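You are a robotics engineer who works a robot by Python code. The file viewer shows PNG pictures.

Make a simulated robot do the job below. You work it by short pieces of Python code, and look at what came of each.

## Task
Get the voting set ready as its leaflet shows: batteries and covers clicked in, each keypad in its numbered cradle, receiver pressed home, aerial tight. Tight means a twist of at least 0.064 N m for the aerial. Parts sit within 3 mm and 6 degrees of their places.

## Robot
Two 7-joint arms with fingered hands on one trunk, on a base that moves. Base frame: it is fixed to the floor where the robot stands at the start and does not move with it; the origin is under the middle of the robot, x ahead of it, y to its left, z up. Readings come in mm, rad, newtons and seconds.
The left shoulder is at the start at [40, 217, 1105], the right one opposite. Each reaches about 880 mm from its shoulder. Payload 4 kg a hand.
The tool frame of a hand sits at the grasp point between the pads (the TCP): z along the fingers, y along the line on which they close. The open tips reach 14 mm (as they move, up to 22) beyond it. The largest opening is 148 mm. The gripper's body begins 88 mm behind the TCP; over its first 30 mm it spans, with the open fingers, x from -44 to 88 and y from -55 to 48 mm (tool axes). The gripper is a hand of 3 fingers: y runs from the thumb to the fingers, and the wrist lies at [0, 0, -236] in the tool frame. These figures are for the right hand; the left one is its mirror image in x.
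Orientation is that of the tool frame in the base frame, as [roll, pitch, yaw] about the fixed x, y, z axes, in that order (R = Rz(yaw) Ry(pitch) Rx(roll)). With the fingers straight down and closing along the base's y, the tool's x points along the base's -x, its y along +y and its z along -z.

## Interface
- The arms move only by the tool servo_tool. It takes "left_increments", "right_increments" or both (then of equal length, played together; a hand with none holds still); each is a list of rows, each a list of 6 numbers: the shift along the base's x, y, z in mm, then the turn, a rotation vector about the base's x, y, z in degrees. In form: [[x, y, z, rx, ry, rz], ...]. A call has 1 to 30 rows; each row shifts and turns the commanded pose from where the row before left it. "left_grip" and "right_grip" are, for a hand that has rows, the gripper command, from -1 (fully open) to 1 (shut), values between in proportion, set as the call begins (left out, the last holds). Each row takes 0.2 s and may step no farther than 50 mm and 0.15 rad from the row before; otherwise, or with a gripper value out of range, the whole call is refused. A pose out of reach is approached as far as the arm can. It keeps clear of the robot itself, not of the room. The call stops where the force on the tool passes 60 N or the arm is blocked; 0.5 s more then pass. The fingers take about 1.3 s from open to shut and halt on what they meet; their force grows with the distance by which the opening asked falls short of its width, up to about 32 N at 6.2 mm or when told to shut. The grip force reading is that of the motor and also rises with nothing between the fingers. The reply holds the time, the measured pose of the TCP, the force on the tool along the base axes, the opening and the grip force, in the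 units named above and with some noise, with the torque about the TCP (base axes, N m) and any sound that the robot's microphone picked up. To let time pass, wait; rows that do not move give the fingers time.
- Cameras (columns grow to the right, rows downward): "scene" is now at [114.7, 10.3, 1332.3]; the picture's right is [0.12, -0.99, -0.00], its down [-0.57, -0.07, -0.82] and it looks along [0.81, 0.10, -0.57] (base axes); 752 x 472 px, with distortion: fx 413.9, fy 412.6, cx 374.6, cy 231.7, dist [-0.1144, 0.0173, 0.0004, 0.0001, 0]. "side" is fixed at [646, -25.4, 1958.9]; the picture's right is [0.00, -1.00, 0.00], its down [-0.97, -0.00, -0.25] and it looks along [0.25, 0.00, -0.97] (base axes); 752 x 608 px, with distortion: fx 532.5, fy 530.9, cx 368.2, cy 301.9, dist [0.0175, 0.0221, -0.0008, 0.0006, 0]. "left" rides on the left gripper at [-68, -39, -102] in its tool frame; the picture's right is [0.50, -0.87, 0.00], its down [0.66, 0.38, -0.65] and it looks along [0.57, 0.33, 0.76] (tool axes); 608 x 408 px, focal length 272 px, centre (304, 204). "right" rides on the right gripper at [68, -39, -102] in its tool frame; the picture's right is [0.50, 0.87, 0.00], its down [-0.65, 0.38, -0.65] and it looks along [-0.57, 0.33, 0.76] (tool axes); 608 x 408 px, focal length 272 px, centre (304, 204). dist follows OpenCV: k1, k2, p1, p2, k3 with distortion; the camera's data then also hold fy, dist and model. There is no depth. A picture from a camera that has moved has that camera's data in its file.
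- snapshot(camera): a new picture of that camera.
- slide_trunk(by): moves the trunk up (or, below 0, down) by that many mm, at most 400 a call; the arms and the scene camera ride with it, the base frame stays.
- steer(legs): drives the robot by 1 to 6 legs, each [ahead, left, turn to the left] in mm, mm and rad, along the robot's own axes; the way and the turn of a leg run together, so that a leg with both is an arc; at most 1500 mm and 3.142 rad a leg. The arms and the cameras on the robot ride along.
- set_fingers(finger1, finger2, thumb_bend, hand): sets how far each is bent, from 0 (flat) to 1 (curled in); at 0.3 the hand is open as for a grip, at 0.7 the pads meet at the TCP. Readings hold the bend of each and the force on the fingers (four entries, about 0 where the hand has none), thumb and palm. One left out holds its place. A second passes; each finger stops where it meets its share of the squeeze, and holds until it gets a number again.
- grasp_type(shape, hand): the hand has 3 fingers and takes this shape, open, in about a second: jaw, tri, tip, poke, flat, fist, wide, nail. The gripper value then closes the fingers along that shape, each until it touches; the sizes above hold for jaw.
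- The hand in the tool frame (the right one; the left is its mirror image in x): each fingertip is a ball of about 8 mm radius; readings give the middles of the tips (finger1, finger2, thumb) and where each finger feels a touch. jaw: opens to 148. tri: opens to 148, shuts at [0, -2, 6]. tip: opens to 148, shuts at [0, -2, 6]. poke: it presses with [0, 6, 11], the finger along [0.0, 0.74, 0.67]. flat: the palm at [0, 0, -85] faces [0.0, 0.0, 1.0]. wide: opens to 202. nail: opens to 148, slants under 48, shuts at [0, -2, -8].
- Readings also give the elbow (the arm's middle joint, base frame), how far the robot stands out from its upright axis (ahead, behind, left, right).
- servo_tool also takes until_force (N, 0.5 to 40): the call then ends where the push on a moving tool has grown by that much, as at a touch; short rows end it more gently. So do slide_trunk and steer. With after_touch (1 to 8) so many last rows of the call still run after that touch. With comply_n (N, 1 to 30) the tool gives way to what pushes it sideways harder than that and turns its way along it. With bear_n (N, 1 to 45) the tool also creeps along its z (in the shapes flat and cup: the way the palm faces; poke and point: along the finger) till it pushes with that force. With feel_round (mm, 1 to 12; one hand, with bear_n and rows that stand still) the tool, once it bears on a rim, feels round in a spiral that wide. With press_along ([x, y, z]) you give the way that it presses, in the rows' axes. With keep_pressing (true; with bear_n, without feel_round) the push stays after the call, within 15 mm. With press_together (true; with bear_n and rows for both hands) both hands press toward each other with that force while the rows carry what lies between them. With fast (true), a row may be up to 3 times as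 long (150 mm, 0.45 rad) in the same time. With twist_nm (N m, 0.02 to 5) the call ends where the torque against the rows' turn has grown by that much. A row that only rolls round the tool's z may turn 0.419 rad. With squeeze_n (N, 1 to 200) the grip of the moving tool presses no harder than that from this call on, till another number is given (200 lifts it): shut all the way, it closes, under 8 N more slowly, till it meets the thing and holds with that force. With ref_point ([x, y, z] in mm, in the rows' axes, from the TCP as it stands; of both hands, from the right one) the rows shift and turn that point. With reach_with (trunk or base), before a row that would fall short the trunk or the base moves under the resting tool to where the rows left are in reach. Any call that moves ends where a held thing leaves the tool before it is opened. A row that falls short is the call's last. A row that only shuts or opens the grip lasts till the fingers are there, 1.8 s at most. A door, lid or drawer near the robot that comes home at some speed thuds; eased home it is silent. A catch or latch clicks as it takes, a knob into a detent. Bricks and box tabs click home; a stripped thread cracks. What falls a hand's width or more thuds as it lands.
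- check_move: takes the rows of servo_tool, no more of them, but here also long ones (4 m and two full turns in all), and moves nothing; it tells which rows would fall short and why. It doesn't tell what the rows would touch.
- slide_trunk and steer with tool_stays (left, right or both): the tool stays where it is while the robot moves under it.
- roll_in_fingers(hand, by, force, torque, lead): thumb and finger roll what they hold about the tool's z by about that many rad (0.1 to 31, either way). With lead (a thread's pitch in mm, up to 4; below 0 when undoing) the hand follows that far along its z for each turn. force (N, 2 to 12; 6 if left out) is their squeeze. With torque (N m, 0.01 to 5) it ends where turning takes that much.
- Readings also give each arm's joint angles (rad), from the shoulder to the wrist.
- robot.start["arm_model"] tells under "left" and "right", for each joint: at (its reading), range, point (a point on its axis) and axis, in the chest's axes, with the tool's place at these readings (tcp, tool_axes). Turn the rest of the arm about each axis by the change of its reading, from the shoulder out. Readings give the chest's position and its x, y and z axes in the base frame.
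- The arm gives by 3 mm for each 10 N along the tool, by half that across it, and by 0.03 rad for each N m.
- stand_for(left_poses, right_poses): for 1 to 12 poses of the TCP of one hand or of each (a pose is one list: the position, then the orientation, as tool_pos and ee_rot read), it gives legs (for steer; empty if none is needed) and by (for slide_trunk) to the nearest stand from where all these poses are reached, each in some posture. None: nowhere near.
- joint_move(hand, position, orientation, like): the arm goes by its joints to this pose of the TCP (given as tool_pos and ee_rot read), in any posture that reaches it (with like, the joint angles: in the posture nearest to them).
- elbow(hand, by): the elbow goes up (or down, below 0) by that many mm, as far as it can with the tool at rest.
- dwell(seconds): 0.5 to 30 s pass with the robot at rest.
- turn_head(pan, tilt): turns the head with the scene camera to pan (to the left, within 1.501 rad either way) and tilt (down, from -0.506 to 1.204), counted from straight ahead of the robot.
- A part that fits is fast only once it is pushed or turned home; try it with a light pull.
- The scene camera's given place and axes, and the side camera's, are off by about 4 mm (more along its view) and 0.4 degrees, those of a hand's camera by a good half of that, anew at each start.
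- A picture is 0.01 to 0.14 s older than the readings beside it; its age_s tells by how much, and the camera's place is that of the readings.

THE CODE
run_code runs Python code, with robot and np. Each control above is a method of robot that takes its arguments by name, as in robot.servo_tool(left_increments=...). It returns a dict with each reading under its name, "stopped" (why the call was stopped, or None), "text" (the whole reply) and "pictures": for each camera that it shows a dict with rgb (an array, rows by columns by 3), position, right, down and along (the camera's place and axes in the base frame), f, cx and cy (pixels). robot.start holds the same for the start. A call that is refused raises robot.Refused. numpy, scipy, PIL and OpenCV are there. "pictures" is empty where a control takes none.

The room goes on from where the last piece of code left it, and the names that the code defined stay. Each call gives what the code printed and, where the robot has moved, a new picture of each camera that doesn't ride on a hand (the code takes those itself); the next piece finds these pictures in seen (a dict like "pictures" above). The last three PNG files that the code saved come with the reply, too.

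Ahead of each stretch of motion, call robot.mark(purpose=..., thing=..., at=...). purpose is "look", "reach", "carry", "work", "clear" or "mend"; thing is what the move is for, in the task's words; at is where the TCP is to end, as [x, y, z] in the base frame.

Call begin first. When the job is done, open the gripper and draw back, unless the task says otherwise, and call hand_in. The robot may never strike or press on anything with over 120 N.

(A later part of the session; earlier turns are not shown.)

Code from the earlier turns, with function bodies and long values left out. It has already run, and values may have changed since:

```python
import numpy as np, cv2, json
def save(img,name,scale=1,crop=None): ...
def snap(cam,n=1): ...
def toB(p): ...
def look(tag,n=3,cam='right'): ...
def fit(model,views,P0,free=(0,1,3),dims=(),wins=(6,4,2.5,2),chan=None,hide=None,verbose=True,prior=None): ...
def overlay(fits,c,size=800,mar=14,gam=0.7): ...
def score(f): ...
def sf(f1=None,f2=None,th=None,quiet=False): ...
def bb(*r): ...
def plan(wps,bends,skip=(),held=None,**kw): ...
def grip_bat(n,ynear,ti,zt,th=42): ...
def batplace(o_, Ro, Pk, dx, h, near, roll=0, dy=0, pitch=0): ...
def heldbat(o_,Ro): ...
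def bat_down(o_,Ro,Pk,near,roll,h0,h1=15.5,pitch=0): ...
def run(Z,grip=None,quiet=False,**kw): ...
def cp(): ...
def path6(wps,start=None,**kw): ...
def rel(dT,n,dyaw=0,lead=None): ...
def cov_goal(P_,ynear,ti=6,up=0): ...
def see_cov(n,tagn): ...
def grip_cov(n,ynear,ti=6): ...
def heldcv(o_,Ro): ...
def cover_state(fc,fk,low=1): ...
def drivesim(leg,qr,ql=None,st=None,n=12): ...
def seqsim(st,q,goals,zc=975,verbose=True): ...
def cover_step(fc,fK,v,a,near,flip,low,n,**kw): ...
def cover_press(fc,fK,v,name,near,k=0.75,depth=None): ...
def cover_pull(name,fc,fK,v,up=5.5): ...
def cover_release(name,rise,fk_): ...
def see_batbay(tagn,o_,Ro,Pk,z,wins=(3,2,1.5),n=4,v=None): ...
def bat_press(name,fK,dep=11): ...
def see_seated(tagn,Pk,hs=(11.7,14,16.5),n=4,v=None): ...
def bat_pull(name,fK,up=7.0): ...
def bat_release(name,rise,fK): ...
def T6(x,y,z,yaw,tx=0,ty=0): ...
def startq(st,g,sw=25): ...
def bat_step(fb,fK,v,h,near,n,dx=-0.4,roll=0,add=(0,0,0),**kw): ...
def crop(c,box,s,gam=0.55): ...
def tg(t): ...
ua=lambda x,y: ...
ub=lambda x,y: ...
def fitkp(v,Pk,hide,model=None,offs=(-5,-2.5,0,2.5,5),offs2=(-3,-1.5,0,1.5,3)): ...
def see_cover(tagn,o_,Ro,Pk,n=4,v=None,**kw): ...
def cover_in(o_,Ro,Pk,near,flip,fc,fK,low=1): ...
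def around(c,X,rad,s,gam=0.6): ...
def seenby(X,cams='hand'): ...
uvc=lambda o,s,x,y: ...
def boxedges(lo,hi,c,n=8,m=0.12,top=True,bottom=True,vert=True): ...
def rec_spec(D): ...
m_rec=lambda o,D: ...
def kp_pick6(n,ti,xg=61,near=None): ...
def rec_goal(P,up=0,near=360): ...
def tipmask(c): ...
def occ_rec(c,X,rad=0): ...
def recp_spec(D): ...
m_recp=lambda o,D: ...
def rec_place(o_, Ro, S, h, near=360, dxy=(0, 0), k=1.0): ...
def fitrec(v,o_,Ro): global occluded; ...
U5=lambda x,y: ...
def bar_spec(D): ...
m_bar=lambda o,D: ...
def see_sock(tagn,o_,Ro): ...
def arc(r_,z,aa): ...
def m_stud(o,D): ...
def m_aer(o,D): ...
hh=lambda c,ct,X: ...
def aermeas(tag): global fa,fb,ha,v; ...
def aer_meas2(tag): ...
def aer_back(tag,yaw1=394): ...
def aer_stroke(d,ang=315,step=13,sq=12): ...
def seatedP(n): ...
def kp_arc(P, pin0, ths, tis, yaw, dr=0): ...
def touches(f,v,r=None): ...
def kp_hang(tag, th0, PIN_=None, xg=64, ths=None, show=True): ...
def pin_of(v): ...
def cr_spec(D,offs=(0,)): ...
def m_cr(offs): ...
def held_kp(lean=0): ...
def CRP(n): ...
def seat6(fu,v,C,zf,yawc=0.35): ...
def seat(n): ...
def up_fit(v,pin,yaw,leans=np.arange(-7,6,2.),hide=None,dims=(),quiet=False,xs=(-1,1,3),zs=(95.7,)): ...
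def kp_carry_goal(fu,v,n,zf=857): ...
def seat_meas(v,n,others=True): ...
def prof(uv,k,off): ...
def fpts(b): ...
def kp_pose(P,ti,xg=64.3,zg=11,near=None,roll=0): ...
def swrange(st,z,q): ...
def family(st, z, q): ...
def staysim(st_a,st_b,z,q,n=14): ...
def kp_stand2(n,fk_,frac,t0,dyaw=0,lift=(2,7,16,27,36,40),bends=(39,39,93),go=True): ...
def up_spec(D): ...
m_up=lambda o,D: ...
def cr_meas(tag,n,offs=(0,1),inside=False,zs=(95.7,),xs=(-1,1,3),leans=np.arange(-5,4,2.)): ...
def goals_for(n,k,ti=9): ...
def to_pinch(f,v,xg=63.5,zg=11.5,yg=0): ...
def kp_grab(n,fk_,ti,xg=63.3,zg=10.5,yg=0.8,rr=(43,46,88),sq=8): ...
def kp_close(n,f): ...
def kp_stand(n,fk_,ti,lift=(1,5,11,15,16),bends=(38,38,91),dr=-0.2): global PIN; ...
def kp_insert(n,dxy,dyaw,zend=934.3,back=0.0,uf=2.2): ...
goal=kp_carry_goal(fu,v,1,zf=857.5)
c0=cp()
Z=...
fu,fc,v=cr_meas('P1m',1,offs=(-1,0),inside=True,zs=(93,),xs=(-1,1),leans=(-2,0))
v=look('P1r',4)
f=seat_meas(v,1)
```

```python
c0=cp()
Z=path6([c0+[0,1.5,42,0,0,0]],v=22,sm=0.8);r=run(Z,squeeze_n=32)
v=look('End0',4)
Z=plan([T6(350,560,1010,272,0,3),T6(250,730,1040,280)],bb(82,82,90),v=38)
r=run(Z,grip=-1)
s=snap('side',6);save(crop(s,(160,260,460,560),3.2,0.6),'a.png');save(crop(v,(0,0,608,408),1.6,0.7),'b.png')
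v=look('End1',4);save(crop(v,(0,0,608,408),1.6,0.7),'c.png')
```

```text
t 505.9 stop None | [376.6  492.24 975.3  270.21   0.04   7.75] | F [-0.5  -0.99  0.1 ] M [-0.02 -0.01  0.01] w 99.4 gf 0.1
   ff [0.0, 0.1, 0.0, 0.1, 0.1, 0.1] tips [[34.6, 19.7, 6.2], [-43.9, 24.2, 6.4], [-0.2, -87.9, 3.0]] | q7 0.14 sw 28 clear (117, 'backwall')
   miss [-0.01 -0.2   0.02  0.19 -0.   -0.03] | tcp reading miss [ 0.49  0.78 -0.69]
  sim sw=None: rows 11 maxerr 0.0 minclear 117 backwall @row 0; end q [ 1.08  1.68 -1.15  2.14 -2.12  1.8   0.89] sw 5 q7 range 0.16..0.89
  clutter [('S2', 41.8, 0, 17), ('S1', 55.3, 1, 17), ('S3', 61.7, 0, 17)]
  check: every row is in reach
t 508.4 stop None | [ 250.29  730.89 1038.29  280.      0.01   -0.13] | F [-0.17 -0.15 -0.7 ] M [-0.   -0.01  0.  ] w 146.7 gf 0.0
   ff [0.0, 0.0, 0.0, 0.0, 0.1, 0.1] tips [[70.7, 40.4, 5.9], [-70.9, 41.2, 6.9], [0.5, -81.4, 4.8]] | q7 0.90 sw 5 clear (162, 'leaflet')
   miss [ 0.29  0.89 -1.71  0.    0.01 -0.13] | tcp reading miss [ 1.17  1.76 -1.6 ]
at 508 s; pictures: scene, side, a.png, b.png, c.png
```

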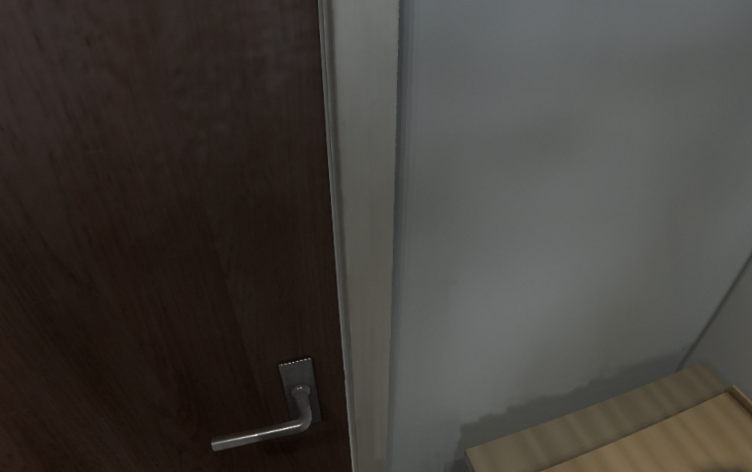

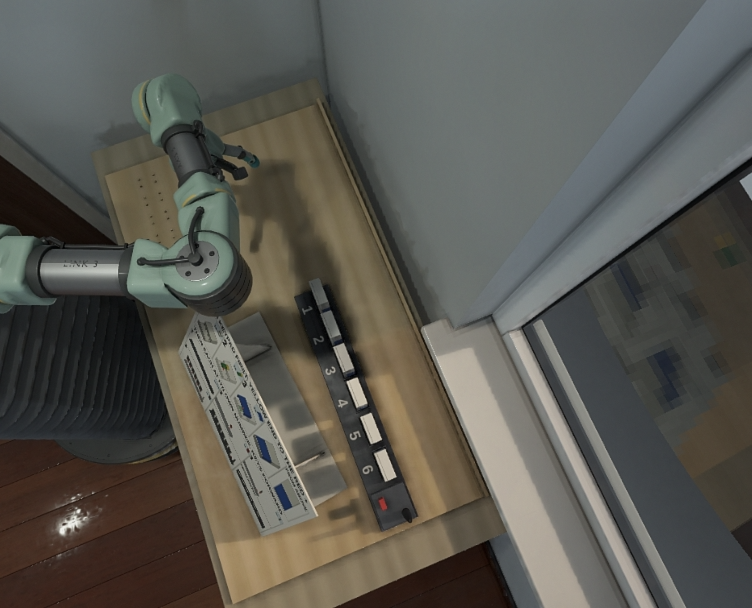

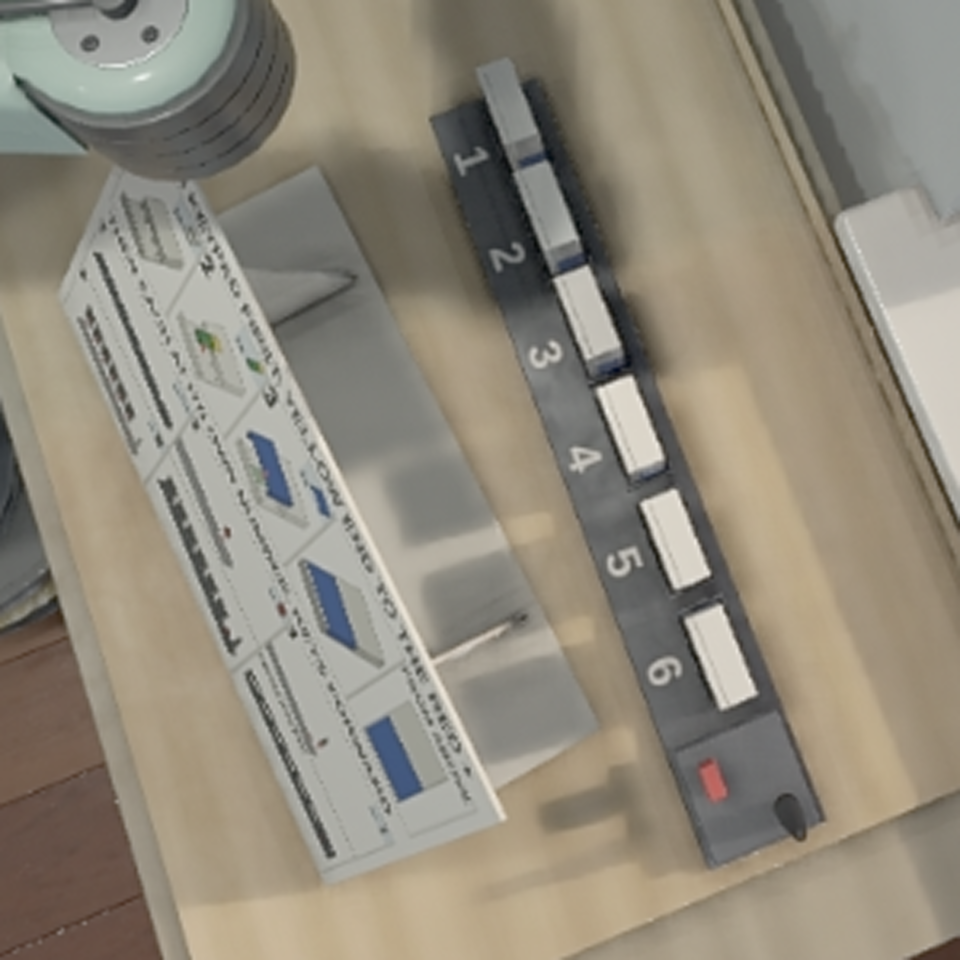

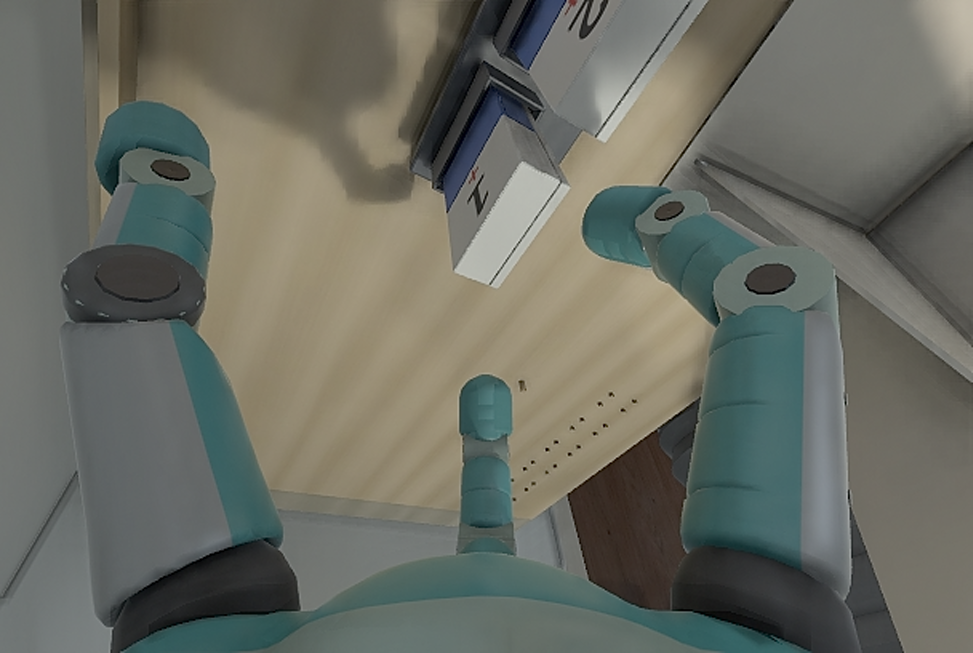

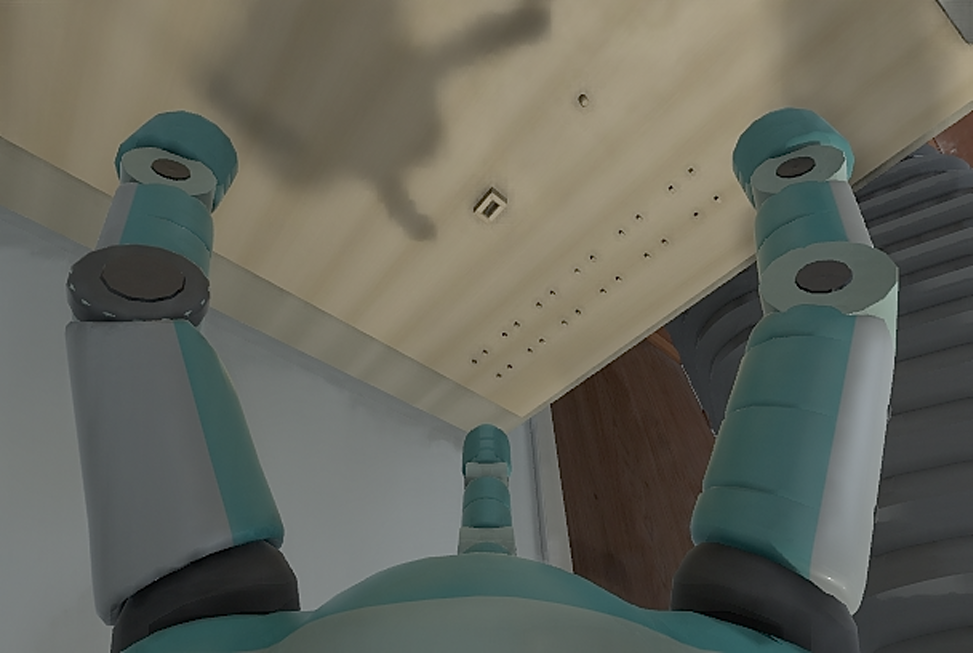

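```python
for t_ in('P4a','P4g','K4s'):
    v_=tg(t_);res=[]
    for dz in(-2,0,2,4):
        for dx in(-1.5,0,1.5):
            f=fit(m_aer,[v_],[367.6+dx,31.7,845+dz,0,0,0],free=(0,1,2),wins=(3,2),verbose=False);res.append((score(f),f))
    res.sort(key=lambda t:-t[0]);print(t_,round(res[0][0]),res[0][1]['P'][:3])
a,_=around(tg('P4g'),[367.6,31.7,848],40,8);b,_=around(tg('P4a'),[367.6,31.7,848],40,8);save(np.hstack([a,b]),'a.png')
s0=robot.start['pictures']['side']['rgb'].astype(np.float32)
save(np.hstack([(255*(s0/255)**0.7).astype(np.uint8),(255*(s['flt']/255)**0.7).astype(np.uint8)]),'b.png')
```

```text
P4a 81 [368.88  32.04 846.48]
P4g 29 [368.11  31.33 846.12]
K4s 57 [370.41  32.57 847.62]
at 508 s; pictures: a.png, b.png
```

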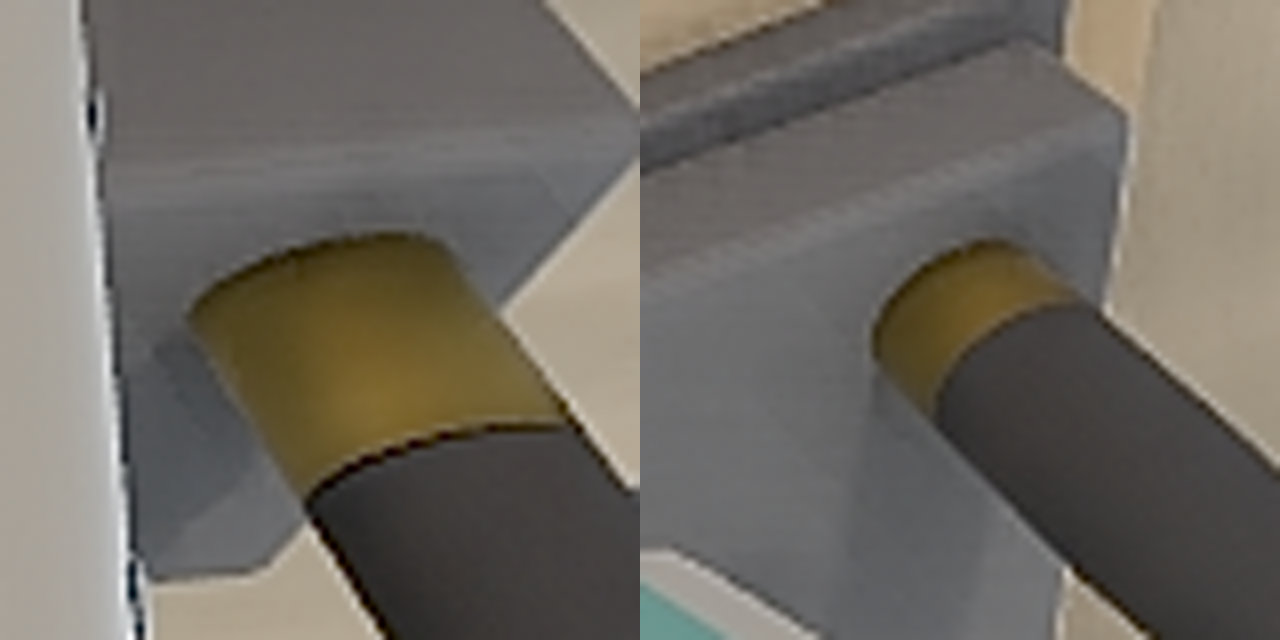

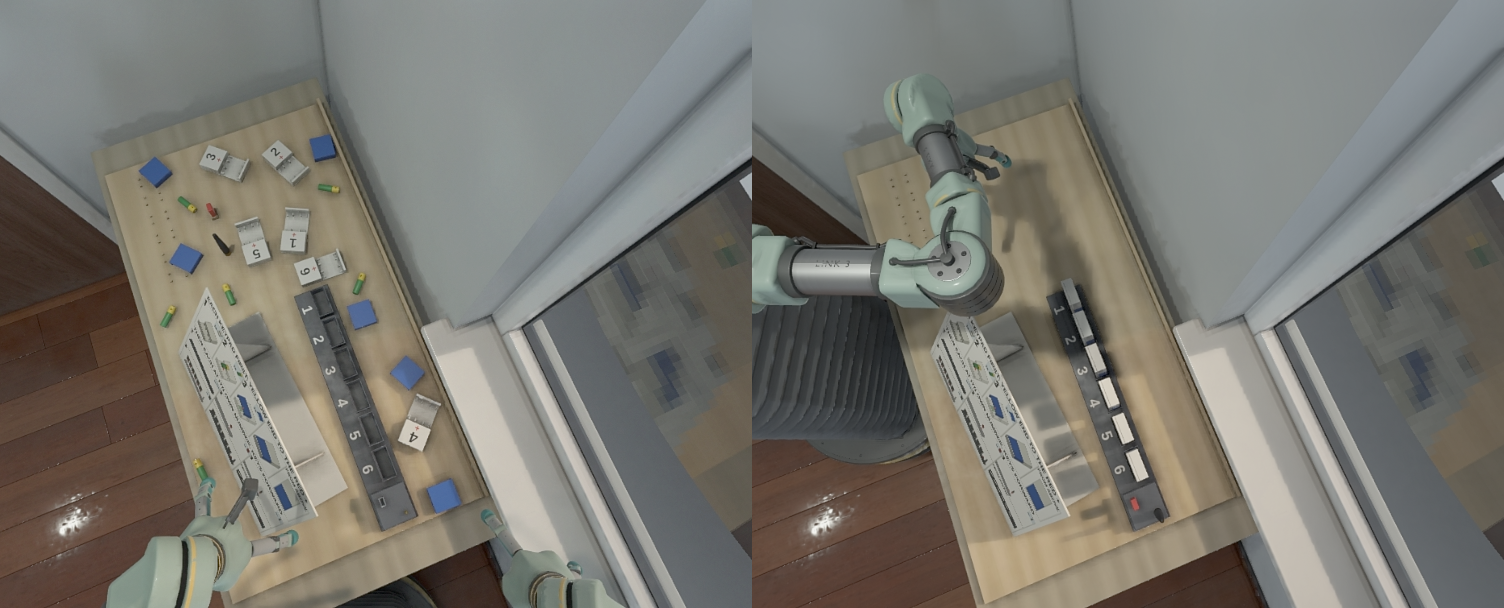

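Request:
hand_in()

```text
Handed in.
```

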